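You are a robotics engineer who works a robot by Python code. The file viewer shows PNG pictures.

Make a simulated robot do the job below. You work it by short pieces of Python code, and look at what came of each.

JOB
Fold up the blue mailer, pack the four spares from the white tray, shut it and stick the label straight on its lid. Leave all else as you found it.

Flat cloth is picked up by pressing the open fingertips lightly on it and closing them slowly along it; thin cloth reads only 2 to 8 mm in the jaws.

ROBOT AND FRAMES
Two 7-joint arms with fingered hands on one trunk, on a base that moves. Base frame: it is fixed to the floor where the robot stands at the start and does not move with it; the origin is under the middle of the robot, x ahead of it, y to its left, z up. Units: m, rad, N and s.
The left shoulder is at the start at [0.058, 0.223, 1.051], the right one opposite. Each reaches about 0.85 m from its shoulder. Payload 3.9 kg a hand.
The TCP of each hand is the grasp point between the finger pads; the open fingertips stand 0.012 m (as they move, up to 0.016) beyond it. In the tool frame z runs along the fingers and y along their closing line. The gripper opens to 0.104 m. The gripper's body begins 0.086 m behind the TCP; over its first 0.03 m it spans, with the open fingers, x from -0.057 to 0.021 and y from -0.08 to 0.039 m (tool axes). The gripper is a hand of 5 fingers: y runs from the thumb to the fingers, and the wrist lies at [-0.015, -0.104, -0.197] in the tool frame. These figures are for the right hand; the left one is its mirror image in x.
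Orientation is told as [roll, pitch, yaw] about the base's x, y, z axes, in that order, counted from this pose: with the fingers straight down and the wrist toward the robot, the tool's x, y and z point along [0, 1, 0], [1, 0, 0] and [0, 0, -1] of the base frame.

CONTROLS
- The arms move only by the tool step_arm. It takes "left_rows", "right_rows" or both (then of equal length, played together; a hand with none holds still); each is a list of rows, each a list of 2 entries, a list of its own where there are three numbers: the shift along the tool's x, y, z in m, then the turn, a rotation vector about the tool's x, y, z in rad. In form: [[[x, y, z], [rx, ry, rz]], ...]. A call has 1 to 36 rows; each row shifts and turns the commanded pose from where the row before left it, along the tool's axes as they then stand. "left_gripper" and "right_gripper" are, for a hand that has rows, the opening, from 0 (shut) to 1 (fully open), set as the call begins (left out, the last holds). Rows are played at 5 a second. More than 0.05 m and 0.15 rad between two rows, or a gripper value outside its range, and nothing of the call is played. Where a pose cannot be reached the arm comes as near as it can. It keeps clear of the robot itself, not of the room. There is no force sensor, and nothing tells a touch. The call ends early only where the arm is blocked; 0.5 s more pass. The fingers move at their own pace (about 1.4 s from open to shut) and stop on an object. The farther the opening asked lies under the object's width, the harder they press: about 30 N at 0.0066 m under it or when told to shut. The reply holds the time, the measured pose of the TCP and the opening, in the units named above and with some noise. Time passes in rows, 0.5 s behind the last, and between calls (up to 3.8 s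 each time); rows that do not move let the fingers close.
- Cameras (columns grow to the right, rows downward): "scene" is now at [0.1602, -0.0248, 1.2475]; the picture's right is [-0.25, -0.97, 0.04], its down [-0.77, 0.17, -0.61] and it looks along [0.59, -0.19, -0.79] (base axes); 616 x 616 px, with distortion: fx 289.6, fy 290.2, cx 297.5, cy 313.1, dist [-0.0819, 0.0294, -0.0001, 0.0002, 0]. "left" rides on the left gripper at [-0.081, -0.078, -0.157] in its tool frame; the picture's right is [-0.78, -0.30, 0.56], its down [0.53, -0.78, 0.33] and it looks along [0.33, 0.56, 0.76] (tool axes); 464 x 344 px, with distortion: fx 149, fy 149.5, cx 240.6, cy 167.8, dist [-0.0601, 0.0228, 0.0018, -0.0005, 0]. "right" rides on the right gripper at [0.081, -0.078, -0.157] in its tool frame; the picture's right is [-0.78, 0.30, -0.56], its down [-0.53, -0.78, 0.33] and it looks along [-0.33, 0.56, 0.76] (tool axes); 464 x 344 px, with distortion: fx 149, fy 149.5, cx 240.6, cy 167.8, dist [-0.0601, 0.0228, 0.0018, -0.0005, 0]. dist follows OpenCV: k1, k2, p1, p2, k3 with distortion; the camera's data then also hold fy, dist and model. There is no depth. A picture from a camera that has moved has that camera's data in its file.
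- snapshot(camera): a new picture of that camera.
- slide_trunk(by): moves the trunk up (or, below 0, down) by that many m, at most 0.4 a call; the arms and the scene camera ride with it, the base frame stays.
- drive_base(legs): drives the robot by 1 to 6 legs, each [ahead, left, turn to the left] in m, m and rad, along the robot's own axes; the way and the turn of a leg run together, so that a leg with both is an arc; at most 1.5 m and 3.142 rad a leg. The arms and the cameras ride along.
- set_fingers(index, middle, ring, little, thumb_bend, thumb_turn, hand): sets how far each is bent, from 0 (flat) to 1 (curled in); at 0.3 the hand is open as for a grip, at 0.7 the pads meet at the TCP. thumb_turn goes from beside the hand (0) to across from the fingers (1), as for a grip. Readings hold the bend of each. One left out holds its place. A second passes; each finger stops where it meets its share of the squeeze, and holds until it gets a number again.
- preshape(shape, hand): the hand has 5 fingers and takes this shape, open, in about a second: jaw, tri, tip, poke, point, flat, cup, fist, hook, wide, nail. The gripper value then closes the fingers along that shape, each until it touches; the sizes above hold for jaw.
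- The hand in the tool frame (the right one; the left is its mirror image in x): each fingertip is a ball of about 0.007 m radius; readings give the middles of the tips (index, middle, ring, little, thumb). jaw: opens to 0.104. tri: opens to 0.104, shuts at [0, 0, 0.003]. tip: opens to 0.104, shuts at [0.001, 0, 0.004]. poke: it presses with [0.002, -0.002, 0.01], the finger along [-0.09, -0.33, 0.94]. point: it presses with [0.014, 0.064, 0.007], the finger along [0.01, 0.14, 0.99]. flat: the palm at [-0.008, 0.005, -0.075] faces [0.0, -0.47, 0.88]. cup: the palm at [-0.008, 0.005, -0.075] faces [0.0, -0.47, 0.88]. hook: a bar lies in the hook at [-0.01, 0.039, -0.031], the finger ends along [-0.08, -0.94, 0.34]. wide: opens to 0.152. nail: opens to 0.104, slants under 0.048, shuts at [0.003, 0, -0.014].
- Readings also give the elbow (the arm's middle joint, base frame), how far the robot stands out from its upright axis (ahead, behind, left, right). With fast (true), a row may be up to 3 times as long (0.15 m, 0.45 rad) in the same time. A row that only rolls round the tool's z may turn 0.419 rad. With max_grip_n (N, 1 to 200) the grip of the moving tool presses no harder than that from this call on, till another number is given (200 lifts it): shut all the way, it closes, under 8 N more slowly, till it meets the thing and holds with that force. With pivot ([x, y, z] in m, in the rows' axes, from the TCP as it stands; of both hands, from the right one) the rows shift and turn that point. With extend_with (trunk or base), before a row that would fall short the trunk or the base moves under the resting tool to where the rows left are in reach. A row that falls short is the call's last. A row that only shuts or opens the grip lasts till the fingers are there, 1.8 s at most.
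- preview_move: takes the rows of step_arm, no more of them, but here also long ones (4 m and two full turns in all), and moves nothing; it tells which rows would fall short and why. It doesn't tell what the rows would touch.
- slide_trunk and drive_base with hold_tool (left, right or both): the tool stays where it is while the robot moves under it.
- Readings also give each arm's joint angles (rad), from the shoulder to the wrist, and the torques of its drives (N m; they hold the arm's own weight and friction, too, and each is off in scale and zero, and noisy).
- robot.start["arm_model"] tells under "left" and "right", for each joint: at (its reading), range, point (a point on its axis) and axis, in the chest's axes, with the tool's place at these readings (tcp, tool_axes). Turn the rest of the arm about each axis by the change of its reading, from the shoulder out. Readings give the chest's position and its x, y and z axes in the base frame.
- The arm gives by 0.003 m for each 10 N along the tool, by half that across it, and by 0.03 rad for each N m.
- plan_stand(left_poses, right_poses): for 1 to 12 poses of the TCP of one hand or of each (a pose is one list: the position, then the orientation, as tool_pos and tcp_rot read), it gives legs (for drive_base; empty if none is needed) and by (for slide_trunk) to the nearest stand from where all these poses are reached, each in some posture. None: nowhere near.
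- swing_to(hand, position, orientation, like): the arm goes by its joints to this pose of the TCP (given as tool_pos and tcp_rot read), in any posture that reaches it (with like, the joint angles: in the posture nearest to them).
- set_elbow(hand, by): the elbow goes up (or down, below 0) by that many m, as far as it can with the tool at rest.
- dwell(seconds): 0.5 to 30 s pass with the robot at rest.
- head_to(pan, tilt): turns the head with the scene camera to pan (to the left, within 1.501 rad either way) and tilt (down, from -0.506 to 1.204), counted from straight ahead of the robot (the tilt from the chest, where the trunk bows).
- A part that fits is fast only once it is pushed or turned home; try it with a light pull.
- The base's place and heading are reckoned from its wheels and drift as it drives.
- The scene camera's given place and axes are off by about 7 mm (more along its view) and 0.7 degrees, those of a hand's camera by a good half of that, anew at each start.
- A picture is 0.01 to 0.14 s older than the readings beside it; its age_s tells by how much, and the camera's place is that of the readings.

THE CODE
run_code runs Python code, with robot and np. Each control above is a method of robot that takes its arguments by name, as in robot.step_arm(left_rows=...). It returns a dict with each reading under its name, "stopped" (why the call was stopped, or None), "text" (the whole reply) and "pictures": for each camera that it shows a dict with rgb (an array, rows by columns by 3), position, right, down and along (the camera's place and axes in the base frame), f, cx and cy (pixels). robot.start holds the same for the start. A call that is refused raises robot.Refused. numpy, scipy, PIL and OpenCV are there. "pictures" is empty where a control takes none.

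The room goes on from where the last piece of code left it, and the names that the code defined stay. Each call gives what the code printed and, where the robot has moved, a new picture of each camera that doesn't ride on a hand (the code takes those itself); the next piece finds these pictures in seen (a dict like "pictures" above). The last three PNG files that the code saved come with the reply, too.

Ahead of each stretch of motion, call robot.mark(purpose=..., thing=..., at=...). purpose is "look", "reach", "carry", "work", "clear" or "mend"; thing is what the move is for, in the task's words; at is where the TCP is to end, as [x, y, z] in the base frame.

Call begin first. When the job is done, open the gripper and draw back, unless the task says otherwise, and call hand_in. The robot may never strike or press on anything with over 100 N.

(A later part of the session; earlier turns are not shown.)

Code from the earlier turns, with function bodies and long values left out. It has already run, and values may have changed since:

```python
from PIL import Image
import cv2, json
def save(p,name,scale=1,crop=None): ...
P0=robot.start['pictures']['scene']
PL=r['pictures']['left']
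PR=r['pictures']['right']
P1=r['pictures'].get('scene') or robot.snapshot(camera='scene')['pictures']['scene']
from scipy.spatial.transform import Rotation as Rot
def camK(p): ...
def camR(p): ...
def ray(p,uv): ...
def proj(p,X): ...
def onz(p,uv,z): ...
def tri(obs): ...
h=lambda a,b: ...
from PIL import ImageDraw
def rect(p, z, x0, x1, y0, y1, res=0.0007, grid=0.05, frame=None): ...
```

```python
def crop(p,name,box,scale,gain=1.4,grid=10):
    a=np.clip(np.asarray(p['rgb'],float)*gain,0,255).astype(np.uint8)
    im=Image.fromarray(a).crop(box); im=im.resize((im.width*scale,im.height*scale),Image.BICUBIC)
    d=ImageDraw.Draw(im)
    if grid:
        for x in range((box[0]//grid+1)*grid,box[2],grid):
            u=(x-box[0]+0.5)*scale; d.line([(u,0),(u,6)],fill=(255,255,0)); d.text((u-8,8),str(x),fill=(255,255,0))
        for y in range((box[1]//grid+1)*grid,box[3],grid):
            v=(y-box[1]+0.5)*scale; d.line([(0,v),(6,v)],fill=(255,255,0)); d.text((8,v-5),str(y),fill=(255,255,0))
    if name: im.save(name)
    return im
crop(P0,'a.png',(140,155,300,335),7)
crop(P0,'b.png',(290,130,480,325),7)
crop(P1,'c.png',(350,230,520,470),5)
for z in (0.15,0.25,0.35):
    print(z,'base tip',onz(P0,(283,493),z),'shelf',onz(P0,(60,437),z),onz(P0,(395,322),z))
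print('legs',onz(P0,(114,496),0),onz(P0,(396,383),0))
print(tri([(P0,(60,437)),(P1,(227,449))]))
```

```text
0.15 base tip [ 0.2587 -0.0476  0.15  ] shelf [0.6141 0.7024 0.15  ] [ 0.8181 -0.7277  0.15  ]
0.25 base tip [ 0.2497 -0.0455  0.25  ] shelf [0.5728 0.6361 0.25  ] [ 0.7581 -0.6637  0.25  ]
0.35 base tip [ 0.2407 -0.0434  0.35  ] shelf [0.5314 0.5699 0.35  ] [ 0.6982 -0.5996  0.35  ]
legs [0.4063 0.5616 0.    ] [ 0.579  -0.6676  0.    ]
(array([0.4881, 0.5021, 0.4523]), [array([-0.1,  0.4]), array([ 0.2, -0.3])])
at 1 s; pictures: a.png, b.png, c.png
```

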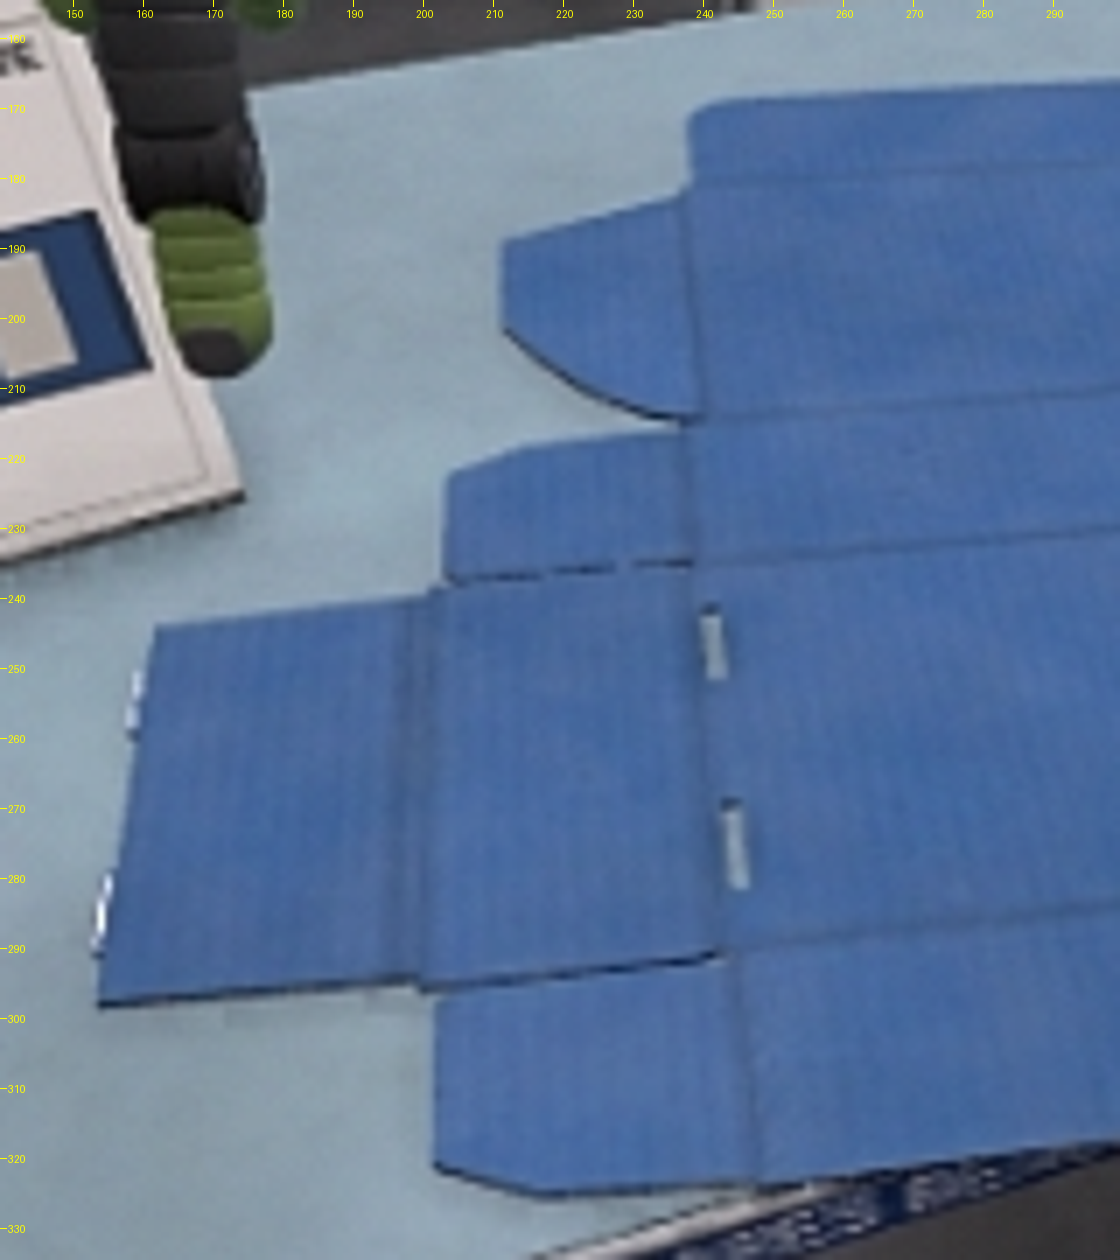

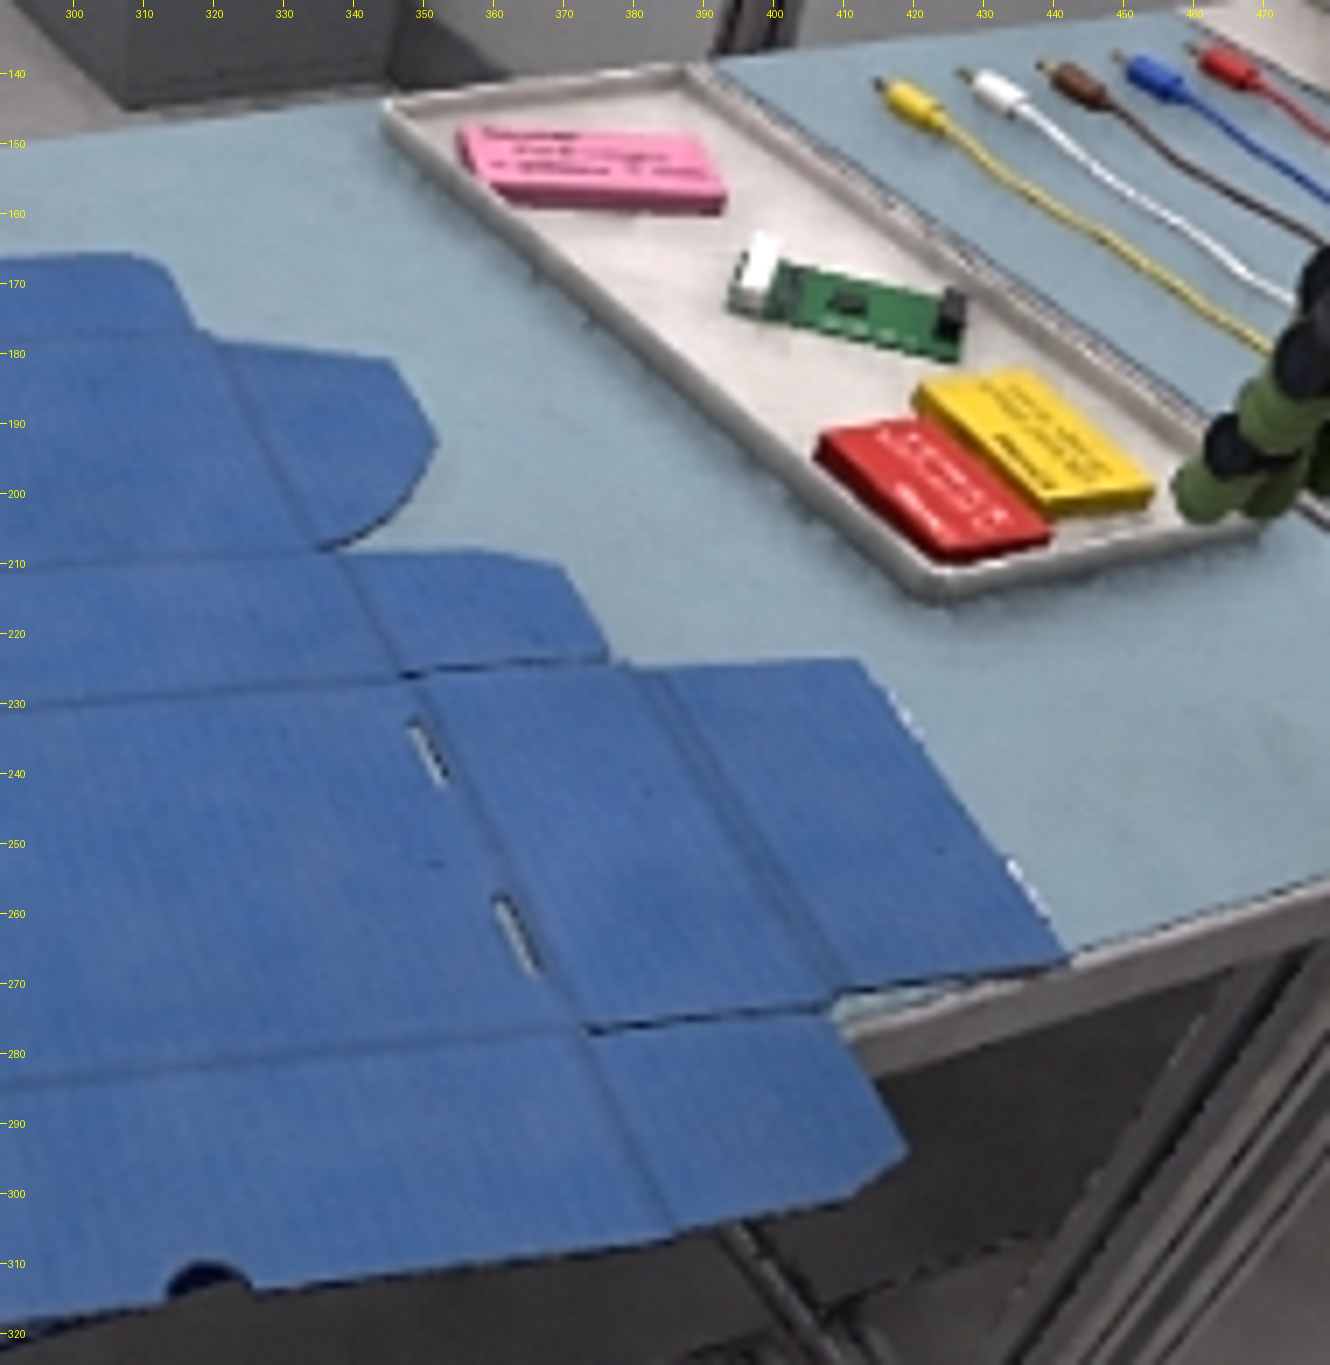

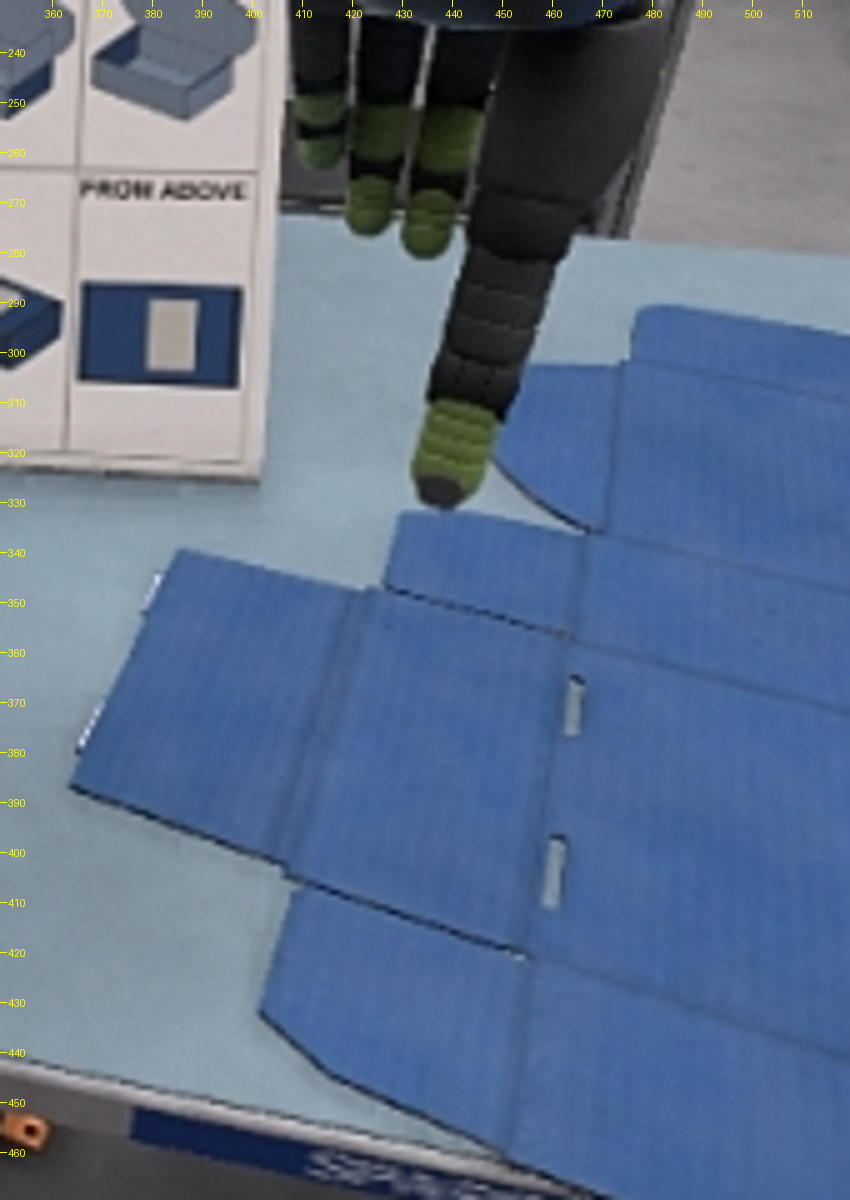

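```python
crop(PL,'a.png',(230,30,464,265),6)
crop(PR,'b.png',(0,0,260,260),5,gain=1.8)
crop(P1,'c.png',(450,280,616,540),5)
```

```text
at 1 s; pictures: a.png, b.png, c.png
```

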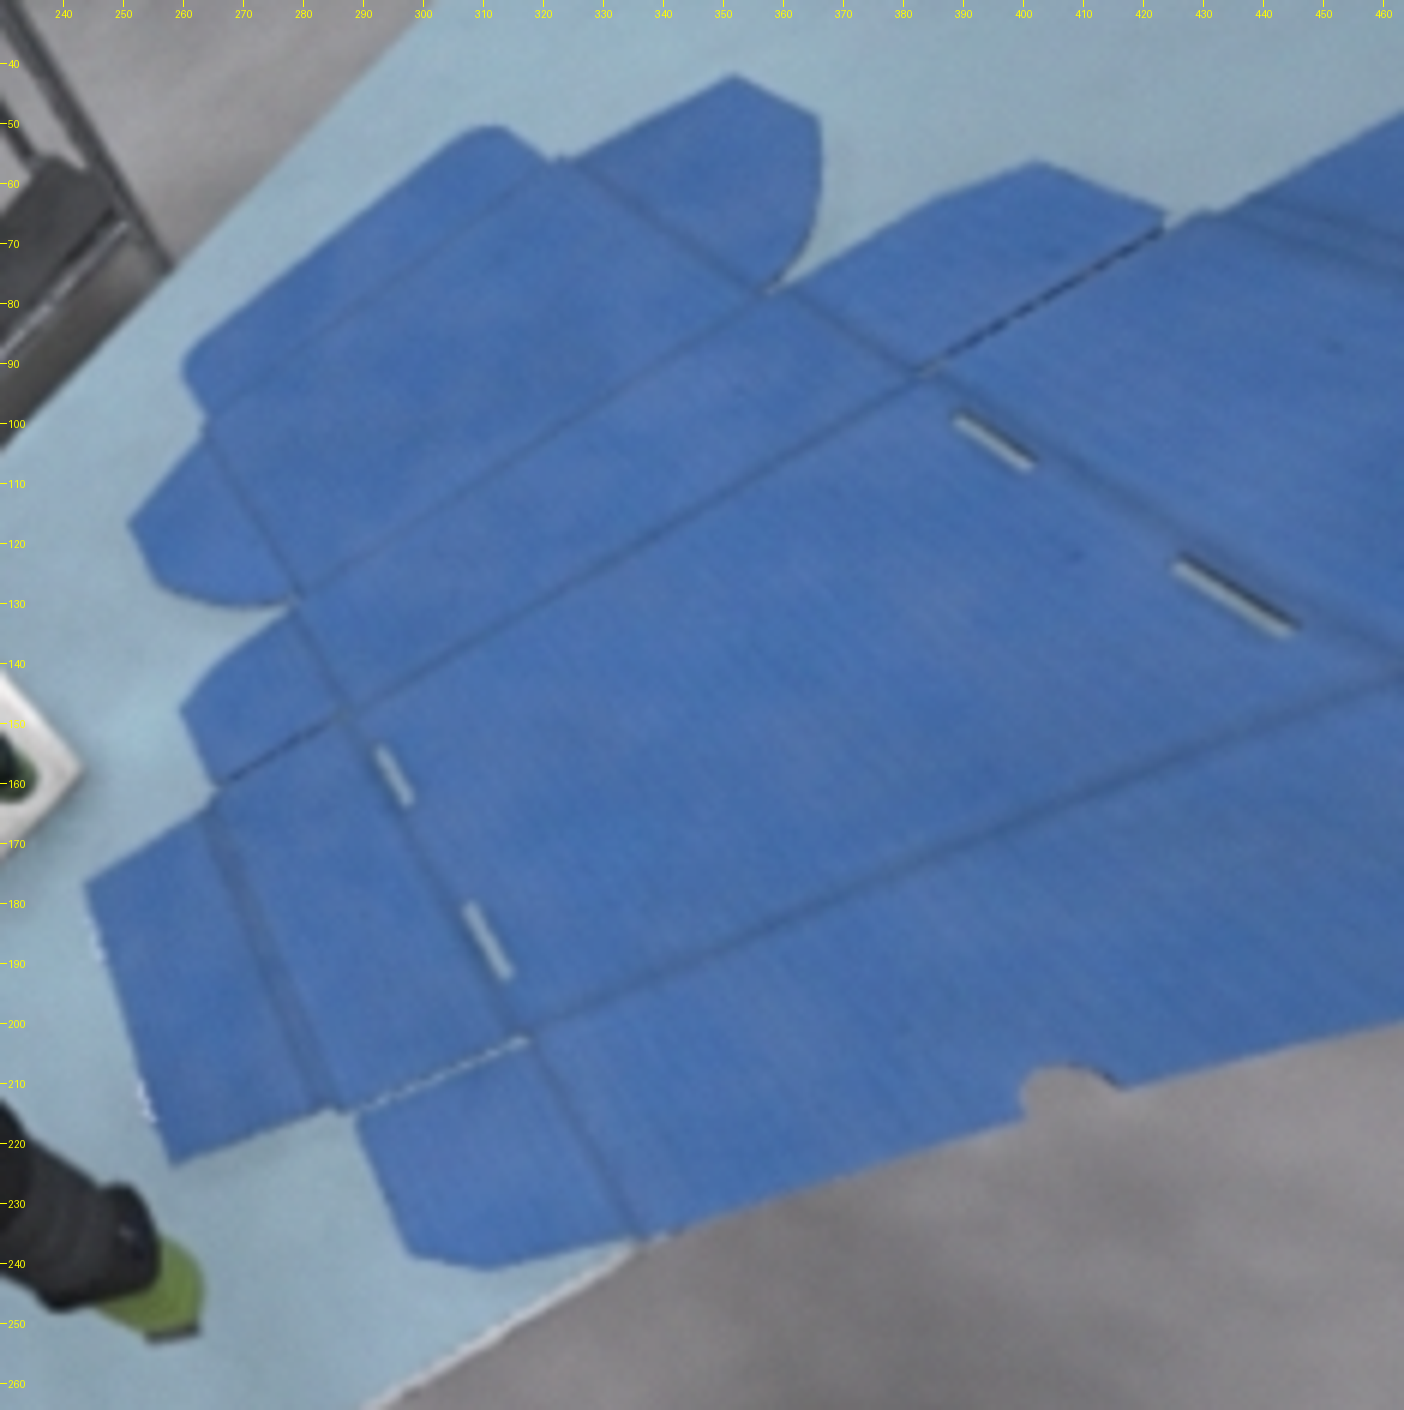

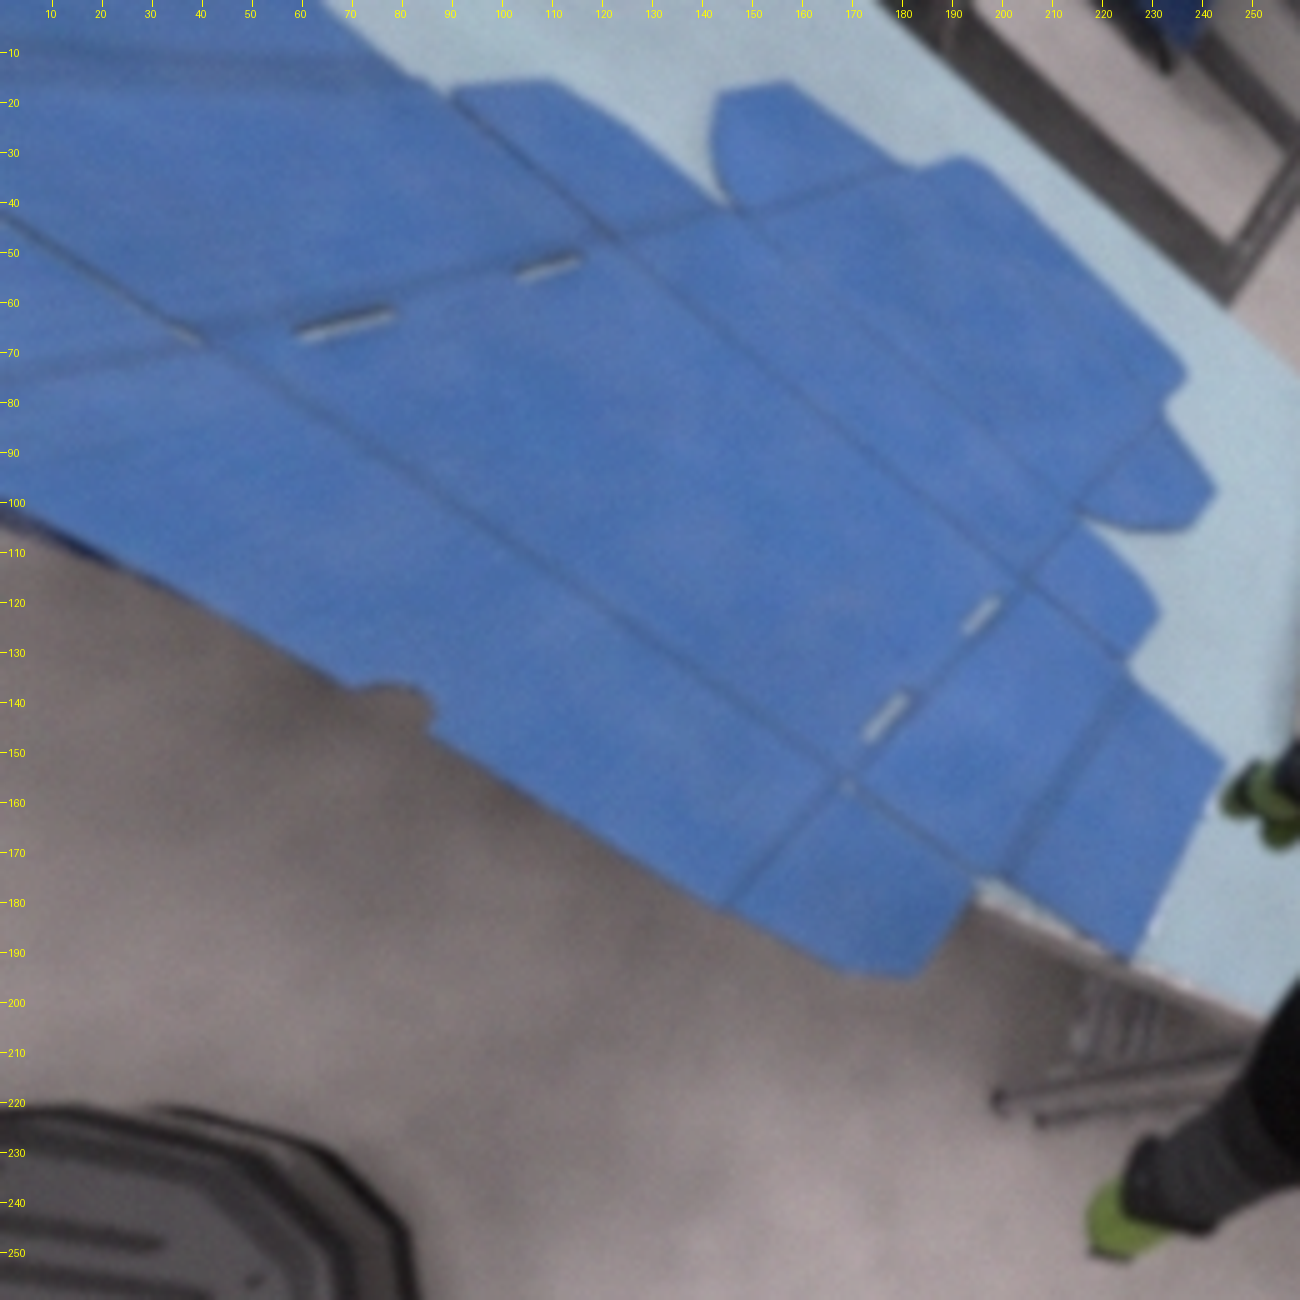

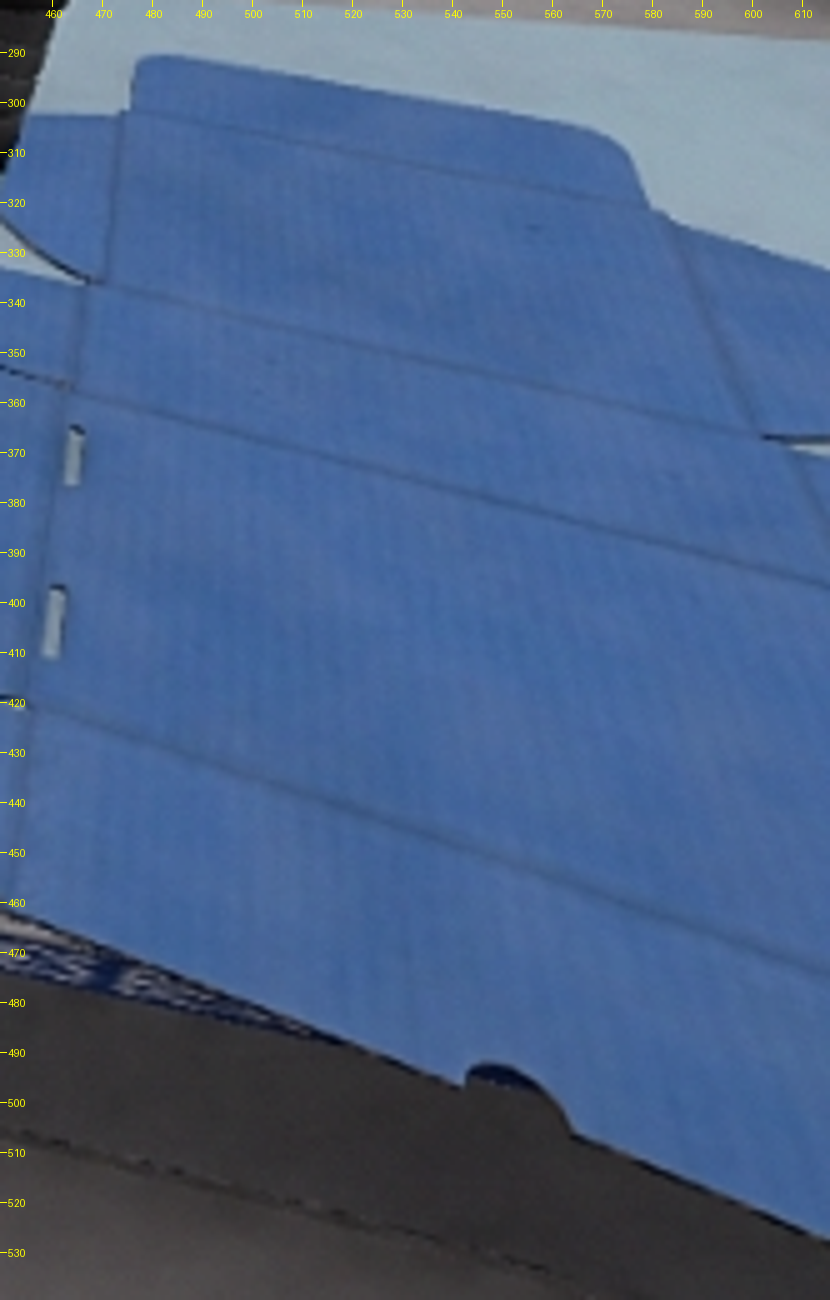

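```python
from scipy.optimize import least_squares
def cc(x0,y0,s): return lambda a,b:(x0+a/s-0.5,y0+b/s-0.5)
A=cc(140,155,7);B=cc(290,130,7);C=cc(350,230,5);D=cc(450,280,5);E=cc(230,30,6);F=cc(0,0,5)
obs0={'LIb':A(155,627),'LIf':A(98,1003),'FL':A(728,953),'BL':A(695,565),'eFL':A(434,1167),'eFL2':A(535,1195),'eBL':A(447,474),'dLf':A(502,241),'dLn':A(503,326),'lidL':A(703,420),'fwL':A(760,1187),'sLF':A(735,843),'sLB':A(713,642),
'RIb':B(860,659),'RIf':B(1072,962),'FR':B(585,1030),'BR':B(405,679),'eFR':B(910,1150),'eFR2':B(850,1197),'eBR':B(563,567),'dRf':B(392,362),'dRn':B(440,440),'lidR':B(318,548),'fwR':B(678,1240),'sRF':B(519,935),'sRB':B(429,752),'nL':B(166,1300),'nR':B(255,1291)}
obs1={'LIb':C(179,549),'LIf':C(69,787),'FL':C(530,958),'BL':C(574,640),'eFL':C(260,1012),'eFL2':C(332,1077),'eBL':C(399,512),'lidL':C(604,535),'fwL':C(503,1158),'sLF':C(555,872),'sLB':C(574,706),'nL':D(464,1087),'nR':D(572,1133),'lidR':D(762,437)}
obsL={'LIb':E(83,884),'LIf':E(172,1164),'FL':E(530,1036),'BL':E(343,712),'eFL':E(408,1252),'eFL2':E(487,1270),'eBL':E(179,710),'dLf':E(127,524),'dLn':E(157,583),'lidL':E(298,594),'fwL':E(644,1240),'sLF':E(489,941),'sLB':E(395,776),'BR':E(918,374),'eBR':E(1038,160),'dRf':E(735,73),'dRn':E(820,117),'lidR':E(765,294),'sRF':E(1237,596),'sRB':E(996,440),'nL':E(1025,1118),'nR':E(1120,1089)}
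obsR={'RIb':F(1227,762),'RIf':F(1130,962),'FR':F(848,778),'BR':F(1027,581),'FL':F(205,345),'BL':F(615,240),'eFR':F(917,977),'eFR2':F(838,971),'eBR':F(1162,610),'dRf':F(1218,490),'dRn':F(1190,529),'lidR':F(1077,510),'dLf':F(790,80),'dLn':F(717,92),'eBL':F(553,78),'fwR':F(725,908),'sRF':F(887,717),'sRB':F(982,615),'sLF':F(346,324),'sLB':F(548,267),'nL':F(345,689),'nR':F(428,734)}
R0=np.array([[0,1,0],[1,0,0],[0,0,-1.]]).T
def Rtool(rpy): return Rot.from_euler('xyz',rpy).as_matrix()@R0
def rpy_of(R): return Rot.from_matrix(R@R0.T).as_euler('xyz')
def tips(r,h): return np.array(r[h+'_tool_pos'])+np.array(r[h+'_fingertips'])@Rtool(r[h+'_tcp_rot']).T
def corr(p,c):
    q=dict(p); R=camR(p); R2=R@Rot.from_rotvec(c[3:6]).as_matrix()
    q['position']=np.array(p['position'])+R@c[:3]; q['right'],q['down'],q['along']=R2.T
    return q
S=robot.start
tl=tips(S,'left');tr=tips(S,'right')
print('pred P0 left',proj(P0,tl)); print('pred P1 left',proj(P1,tl)); print('pred P0 right',proj(P0,tr))
print('pred PL',proj(PL,tl)); print('pred PR',proj(PR,tr))
def marks(p,X,name,box,scale,gain=1.6,rad=0.007):
    im=crop(p,None,box,scale,gain); d=ImageDraw.Draw(im)
    for x,(u,v) in zip(np.array(X).reshape(-1,3),proj(p,X)):
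        rr=rad*p['f']/((x-p['position'])@p['along'])*scale
        a=(u-box[0]+0.5)*scale;b=(v-box[1]+0.5)*scale
        d.ellipse([a-rr,b-rr,a+rr,b+rr],outline=(255,0,0))
    if name: im.save(name)
    return im
def hstack(ims,name):
    W=sum(i.width for i in ims);H=max(i.height for i in ims);o=Image.new('RGB',(W,H));x=0
    for i in ims:o.paste(i,(x,0));x+=i.width
    o.save(name)
hstack([marks(P0,tl,None,(110,110,200,220),6),marks(P0,tr,None,(445,160,545,265),6)],'a.png')
hstack([marks(P1,tl,None,(400,240,470,340),6),marks(PL,tl,None,(190,135,280,265),5),marks(PR,tr,None,(200,135,290,265),5)],'b.png')
```

```text
pred P0 left [[185.4337 160.8194]
 [173.4953 162.0854]
 [159.8795 159.9122]
 [143.3564 147.1762]
 [180.4426 206.0344]]
pred P1 left [[446.394  281.0922]
 [434.5729 279.4336]
 [423.1515 274.9277]
 [414.4984 262.6782]
 [436.8807 324.9447]]
pred P0 right [[461.5801 203.7231]
 [469.4396 203.403 ]
 [479.21   199.643 ]
 [493.9136 188.9516]
 [515.4674 250.1617]]
pred PL [[234.5581 161.2809]
 [226.5959 166.3921]
 [216.7507 170.6695]
 [201.3873 173.4377]
 [259.0494 244.7884]]
pred PR [[245.8743 158.8577]
 [253.9772 164.8811]
 [264.1116 169.3625]
 [279.3843 171.9021]
 [220.7109 242.5902]]
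at 1 s; pictures: a.png, b.png
```

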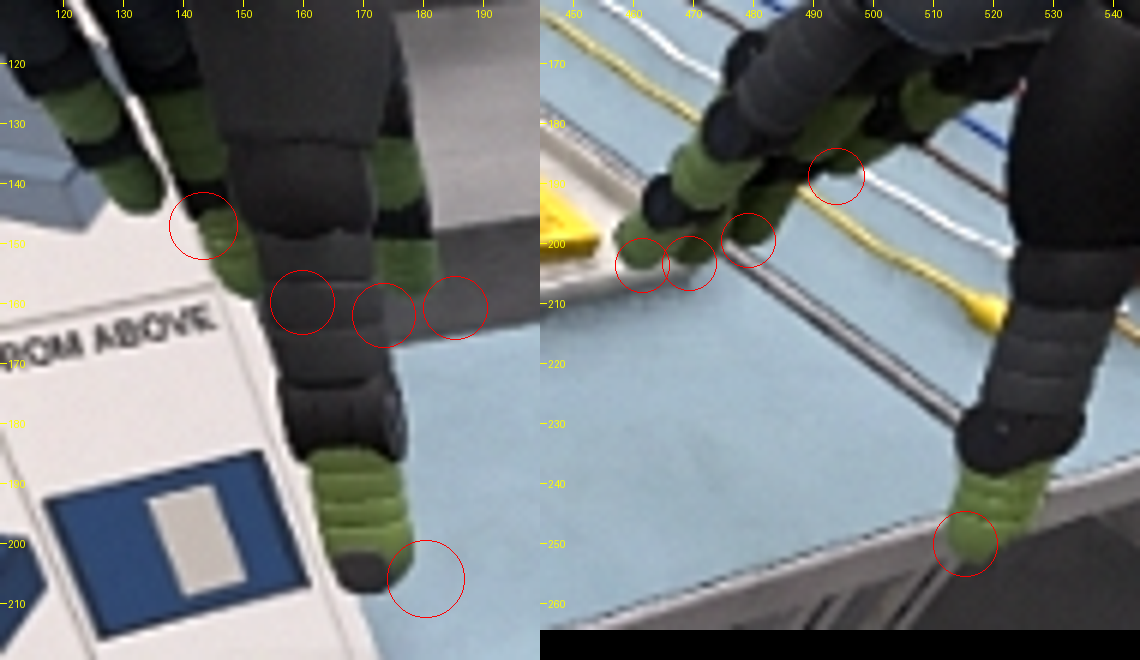

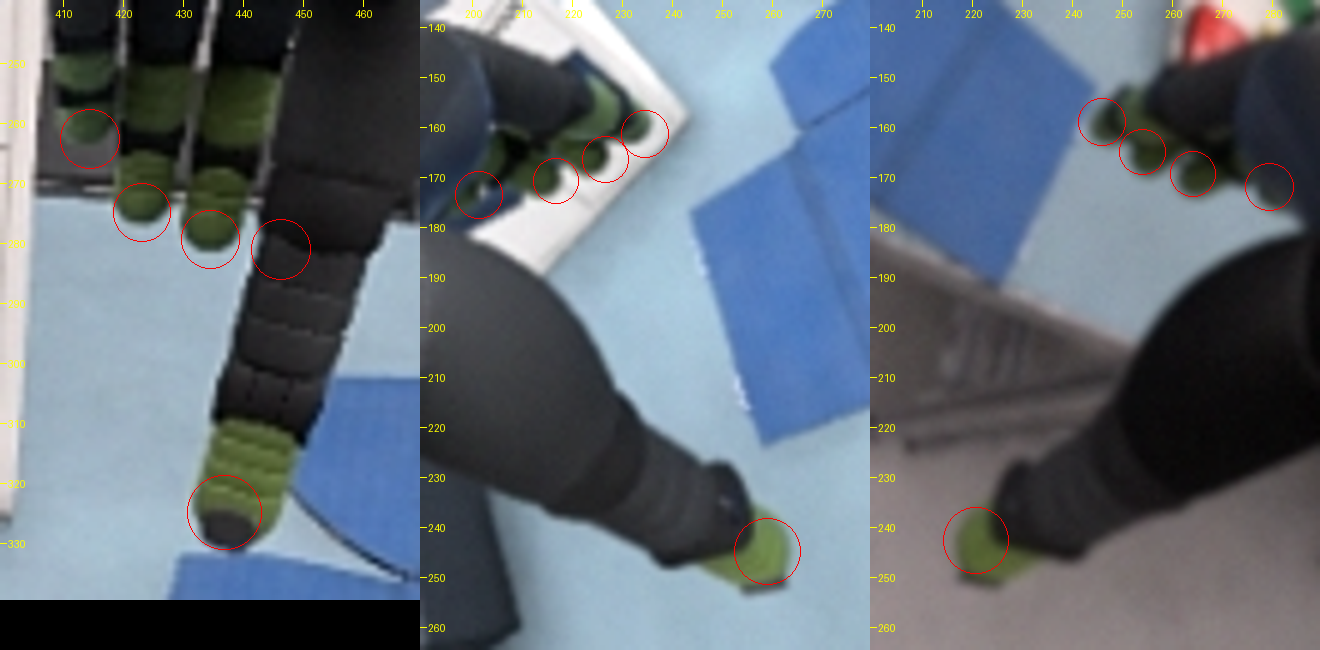

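```python
views=[(P0,'scene',obs0),(P1,'scene',obs1),(PL,'left',obsL),(PR,'right',obsR)]
known=[(P0,'scene',tl[0],(177.5,153.5)),(P0,'scene',tl[2],(150,153.5)),(P0,'scene',tl[3],(132,139.5)),(P0,'scene',tl[4],(171,202)),
(P0,'scene',tr[0],(461.5,199.5)),(P0,'scene',tr[1],(469.5,199)),(P0,'scene',tr[2],(479,195.5)),(P0,'scene',tr[4],(517.5,248.5)),
(P1,'scene',tl[1],(434.5,276.5)),(P1,'scene',tl[2],(423,272)),(P1,'scene',tl[3],(414,258.5)),(P1,'scene',tl[4],(438.5,324.5)),
(PL,'left',tl[0],(231.5,159)),(PL,'left',tl[1],(222,164.5)),(PL,'left',tl[2],(213.5,169.5)),(PL,'left',tl[4],(257,244.5)),
(PR,'right',tr[0],(247.5,159)),(PR,'right',tr[1],(255,165)),(PR,'right',tr[2],(265.5,169)),(PR,'right',tr[4],(223,243.5))]
names=sorted(obs0)
X0=np.array([onz(P0,obs0[n],0.85) for n in names])
ci={'scene':0,'left':1,'right':2}
sig=np.array([[.005,.005,.012,.008,.008,.008],[.003,.003,.005,.005,.005,.005],[.003,.003,.005,.005,.005,.005]])
basepts=[names.index(n) for n in ('FL','FR','BL','BR','sLF','sLB','sRF','sRB')]
def res(x):
    c=x[:18].reshape(3,6);X=x[19:].reshape(-1,3);o=[(c/sig).ravel()]
    for p,k,ob in views:
        q=corr(p,c[ci[k]]); idx=[names.index(n) for n in ob]
        o.append(((proj(q,X[idx])-np.array(list(ob.values())))/0.5).ravel())
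    for p,k,Xk,uv in known:
        o.append((proj(corr(p,c[ci[k]]),Xk)[0]-uv)/1.5)
    o.append((X[basepts,2]-x[18])/0.0005)
    return np.concatenate(o)
sol=least_squares(res,np.r_[np.zeros(18),0.85,X0.ravel()],loss='soft_l1',x_scale=0.01)
CAL={k:sol.x[:18].reshape(3,6)[i] for k,i in ci.items()}
print(CAL, 'z',sol.x[18], np.sqrt(np.mean(sol.fun**2)))
PT={n:x for n,x in zip(names,sol.x[19:].reshape(-1,3))}
ev=(PT['FL']+PT['BL']+PT['LIf']+PT['LIb']-PT['FR']-PT['BR']-PT['RIf']-PT['RIb']);ev[2]=0;ev/=np.linalg.norm(ev)
eu=np.array([ev[1],-ev[0],0]);O=(PT['FL']+PT['FR'])/2
print('O',O,'yaw',np.degrees(np.arctan2(eu[1],eu[0])))
for n in names:
    d=PT[n]-O;print(n,PT[n],np.round(np.array([d@eu,d@ev,d[2]])*1000,1))
```

```text
{'scene': array([0.002 , 0.0012, 0.0138, 0.    , 0.0079, 0.0034]), 'left': array([0.0034, 0.0021, 0.0017, 0.0022, 0.0033, 0.0106]), 'right': array([-0.0018,  0.    , -0.0028,  0.0008, -0.0007,  0.0003])} z 0.853430269133369 0.49941411195416213
O [ 0.5112 -0.1647  0.8533] yaw -4.279717489708896
BL [ 0.6796 -0.0557  0.8534] [159.8 121.2   0. ]
BR [ 0.6626 -0.2954  0.8533] [ 160.7 -119.    -0.1]
FL [ 0.5194 -0.0435  0.8533] [ -0.9 121.5  -0.1]
FR [ 0.503  -0.2859  0.8534] [   0.9 -121.5    0.1]
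LIb [0.6832 0.1015 0.854 ] [151.7 278.3   0.6]
LIf [0.5388 0.1121 0.8522] [  6.8 278.1  -1.2]
RIb [ 0.639  -0.4476  0.8574] [ 148.5 -272.6    4.1]
RIf [ 0.4978 -0.4401  0.8535] [   7.2 -275.6    0.2]
dLf [ 0.8808 -0.0126  0.8534] [357.2 179.3   0.1]
dLn [ 0.8215 -0.0091  0.8547] [297.8 178.3   1.3]
dRf [ 0.8509 -0.3637  0.8559] [ 353.6 -173.1    2.5]
dRn [ 0.797  -0.3614  0.8537] [ 299.7 -174.8    0.3]
eBL [0.7409 0.0148 0.8534] [215.7 196.1   0.1]
eBR [ 0.7104 -0.3711  0.855 ] [ 214.1 -191.     1.7]
eFL [0.4709 0.0338 0.8511] [-55.  194.9  -2.3]
eFL2 [0.4555 0.0107 0.853 ] [-68.6 170.8  -0.4]
eFR [ 0.443  -0.354   0.8528] [ -53.9 -193.9   -0.5]
eFR2 [ 0.4289 -0.3259  0.8575] [ -70.  -166.9    4.1]
fwL [ 0.4465 -0.0388  0.853 ] [-74.  120.7  -0.3]
fwR [ 0.4306 -0.2791  0.8516] [ -71.9 -120.1   -1.7]
lidL [ 0.7553 -0.0684  0.8522] [236.3 114.2  -1.1]
lidR [ 0.7391 -0.294   0.8516] [ 236.9 -111.9   -1.7]
nL [ 0.4379 -0.1464  0.8552] [-74.5  12.8   1.9]
nR [ 0.4376 -0.1692  0.8522] [-73.1 -10.   -1.2]
sLB [ 0.6404 -0.0559  0.8535] [120.7 118.2   0.2]
sLF [ 0.5571 -0.0501  0.8536] [ 37.2 117.7   0.2]
sRB [ 0.6234 -0.2887  0.8535] [ 121.2 -115.3    0.1]
sRF [ 0.5401 -0.2831  0.8535] [  37.6 -115.9    0.2]
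at 1 s; pictures: none, as the robot has not moved
```

```python
lib=r'''
import numpy as np, cv2
from scipy.spatial.transform import Rotation as Rot, Slerp
from scipy.optimize import least_squares
def rv(w): return Rot.from_rotvec(np.array(w,float)).as_matrix()
def lg(R): return Rot.from_matrix(R).as_rotvec()
def Rx(d): return rv([np.radians(d),0,0])
def Ry(d): return rv([0,np.radians(d),0])
def Rz(d): return rv([0,0,np.radians(d)])
def unit(v): v=np.array(v,float); return v/np.linalg.norm(v)
AM=robot.start['arm_model']
def rod(a,t):
    K=np.array([[0,-a[2],a[1]],[a[2],0,-a[0]],[-a[1],a[0],0]]); return np.eye(3)+np.sin(t)*K+(1-np.cos(t))*K@K
def orth(M):
    u,s,vt=np.linalg.svd(np.array(M,float)); return u@vt
AMD={h:(np.array(AM[h]['at']),np.array(AM[h]['point']),np.array([unit(a) for a in AM[h]['axis']]),np.array(AM[h]['tcp']),orth(np.array(AM[h]['tool_axes']).T),np.array(AM[h]['range'])) for h in ('left','right')}
def chest(r): return np.array(r['chest position']),orth(np.array(r['chest axes']).T)
def fk(h,q,ch,full=False):
    at,pt,ax,tcp,ta,rg=AMD[h]; R=ch[1].copy(); t=ch[0].copy(); P=[];A=[]
    for i in range(7):
        P.append(R@pt[i]+t);A.append(R@ax[i])
        Ri=rod(ax[i],q[i]-at[i]); t=t+R@(pt[i]-Ri@pt[i]); R=R@Ri
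    p=R@tcp+t; Rt=R@ta
    return (p,Rt,np.array(P),np.array(A)) if full else (p,Rt)
def jac(h,q,ch):
    p,Rt,P,A=fk(h,q,ch,True); return np.vstack([np.cross(A,p-P).T,A.T]),p,Rt,P
def ik(h,p,R,q0,ch,it=40,null=0.1):
    rg=AMD[h][5];q=np.array(q0,float);mid=rg.mean(1);hw=(rg[:,1]-rg[:,0])/2
    for k in range(it):
        J,pp,RR,P=jac(h,q,ch); e=np.r_[p-pp,0.25*lg(R@RR.T)]; J=J*np.array([1,1,1,.25,.25,.25])[:,None]
        Ji=J.T@np.linalg.inv(J@J.T+1e-4*np.eye(6)); dq=Ji@e
        g=-((q-mid)/hw)**5
        dq+=(np.eye(7)-np.linalg.pinv(J)@J)@g*null
        dq*=min(1,0.3/max(1e-9,abs(dq).max()))
        q=np.clip(q+dq,rg[:,0]+0.03,rg[:,1]-0.03)
        if k>5 and np.linalg.norm(e)<2e-4: break
    pp,RR=fk(h,q,ch)
    return q,np.linalg.norm(p-pp),np.linalg.norm(lg(R@RR.T))
ST={'r':robot.start}
CMD={}
def meas(h,r=None):
    r=r or ST['r']; return np.array(r[h+'_tool_pos'],float),Rtool(r[h+'_tcp_rot'])
def sync(hs=('left','right')):
    for h in hs: CMD[h]=meas(h)
def interp(a,b,s):
    return a[0]+(b[0]-a[0])*s, a[1]@rv(lg(a[1].T@b[1])*s)
def dense(start,wps,k=30,blend=0):
    out=[start]
    for w in wps:
        a=out[-1]; n=max(1,int(np.ceil(max(np.linalg.norm(w[0]-a[0])/0.002,np.linalg.norm(lg(a[1].T@w[1]))/0.006))))
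        out+=[interp(a,w,(i+1)/n) for i in range(n)]
    if blend and len(out)>3:
        m=int(blend/0.002); P=np.array([o[0] for o in out]); Q=np.array([Rot.from_matrix(o[1]).as_quat() for o in out])
        for i in range(1,len(Q)):
            if Q[i]@Q[i-1]<0: Q[i]*=-1
        o2=[]
        for i in range(len(out)):
            w=min(m,i,len(out)-1-i); o2.append((P[i-w:i+w+1].mean(0),Rot.from_quat(Q[i-w:i+w+1].mean(0)).as_matrix()))
        out=o2
    return out
def plan(h,wps,dl=0.035,da=0.12,n=None,blend=0.0,start=None,ease=True):
    D=dense(start or CMD[h],wps,blend=blend)
    s=np.r_[0,np.cumsum([max(np.linalg.norm(b[0]-a[0])/dl,np.linalg.norm(lg(a[1].T@b[1]))/da)+1e-9 for a,b in zip(D[:-1],D[1:])])]
    L=s[-1]
    if n is None: n=max(1,int(np.ceil(L+(1 if ease and L>2 else 0))))
    w=np.ones(n)
    if ease and n>3: w[0]=0.55;w[-1]=0.45
    ts=np.cumsum(w)/w.sum()*L; out=[]
    for t in ts:
        i=min(np.searchsorted(s,t,side='right')-1,len(D)-2); out.append(interp(D[i],D[i+1],min(1,(t-s[i])/(s[i+1]-s[i]))))
    return out
def rows_of(start,poses):
    rows=[];a=start
    for b in poses:
        rows.append([(a[1].T@(b[0]-a[0])).tolist(),lg(a[1].T@b[1]).tolist()]);a=b
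    return rows
def report(r,hs=('left','right')):
    for h in hs:
        p,R=meas(h,r);c=CMD[h]
        print(h,'pos',p,'err mm',np.round((p-c[0])*1000,1),'rot err',np.round(lg(R@c[1].T),3),'w',r[h+'_width'],'q',r[h+'_joint angles'])
    if r['stopped']: print('STOPPED',r['stopped'])
def extra(r):
    keys=[k for k in r if k not in('text','pictures','stopped')]
    for l in r['text'].split('\n'):
        if l.split(':')[0] not in keys: print('  >',l)
LOG=[]
def play(left=None,right=None,quiet=False,**kw):
    n=max(len(x) for x in (left,right) if x is not None); P={}
    for h,x in (('left',left),('right',right)):
        if x is not None: P[h]=list(x)+[x[-1]]*(n-len(x))
    i=0
    while i<n:
        m=n-i if n-i<=36 else int(np.ceil((n-i)/np.ceil((n-i)/36)))
        a={h+'_rows':rows_of(CMD[h],P[h][i:i+m]) for h in P}
        r=robot.step_arm(**a,**kw); ST['r']=r
        for h in P: CMD[h]=P[h][i+m-1]
        LOG.append((dict(CMD),{k:v for k,v in r.items() if k!='pictures'}))
        i+=m
        if r['stopped']: break
    if not quiet or r['stopped']: report(r,list(P)); extra(r)
    return r
def preview(left=None,right=None):
    a={}
    n=max(len(x) for x in (left,right) if x is not None)
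    for h,x in (('left',left),('right',right)):
        if x is not None:
            x=list(x)+[x[-1]]*(n-len(x))
            if n>36: x=[x[int(round(i))] for i in np.linspace(0,n-1,36)]
            a[h+'_rows']=rows_of(CMD[h],x)
    r=robot.preview_move(**a); print(r['text']); return r
def snap(cam):
    p=robot.snapshot(camera=cam)['pictures'][cam]; q=corr(p,CAL[cam]); q['raw']={k:v for k,v in p.items() if k!='rgb'}; q['cam']=cam; q['state']={k:v for k,v in ST['r'].items() if k not in('pictures','text')}
    return q
'''
exec(lib)
sync()
for h in ('left','right'):
    p,R=fk(h,S[h+'_joint angles'],chest(S)); print(p-meas(h)[0],lg(R@meas(h)[1].T))
    p,R,P,A=fk(h,S[h+'_joint angles'],chest(S),True); print(P, np.linalg.norm(P[3]-P[1]),np.linalg.norm(P[5]-P[3]))
Q0=corr(P0,CAL['scene']);Q1=corr(P1,CAL['scene']);QL=corr(PL,CAL['left']);QR=corr(PR,CAL['right'])
rect(Q0,0.8515,0.30,0.60,-0.65,0.35,res=0.0007).save('a.png')
rect(Q1,0.8515,0.30,1.0,-0.2,0.70,res=0.0007).save('b.png')
rect(QL,0.8515,0.30,0.60,-0.65,0.35,res=0.0007).save('c.png')
```

```text
[-0.0014  0.0019  0.0026] [-0.0036 -0.0017 -0.0001]
[[0.0574 0.1535 1.0506]
 [0.0574 0.223  1.0506]
 [0.1465 0.2546 1.0778]
 [0.3581 0.31   1.1491]
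 [0.3909 0.2268 1.1913]
 [0.4217 0.0386 1.2682]
 [0.4549 0.0386 1.2243]] 0.3282683212685486 0.30314922068182837
[-0.0029  0.0012  0.0018] [-0.0016 -0.0033  0.0016]
[[ 0.0574 -0.1536  1.0506]
 [ 0.0574 -0.2231  1.0506]
 [ 0.0778 -0.3179  1.0346]
 [ 0.1405 -0.538   1.0106]
 [ 0.2064 -0.5086  1.0781]
 [ 0.3243 -0.4104  1.2149]
 [ 0.3574 -0.4105  1.171 ]] 0.3281691162185157 0.3030195042975123
at 1 s; pictures: a.png, b.png, c.png
```

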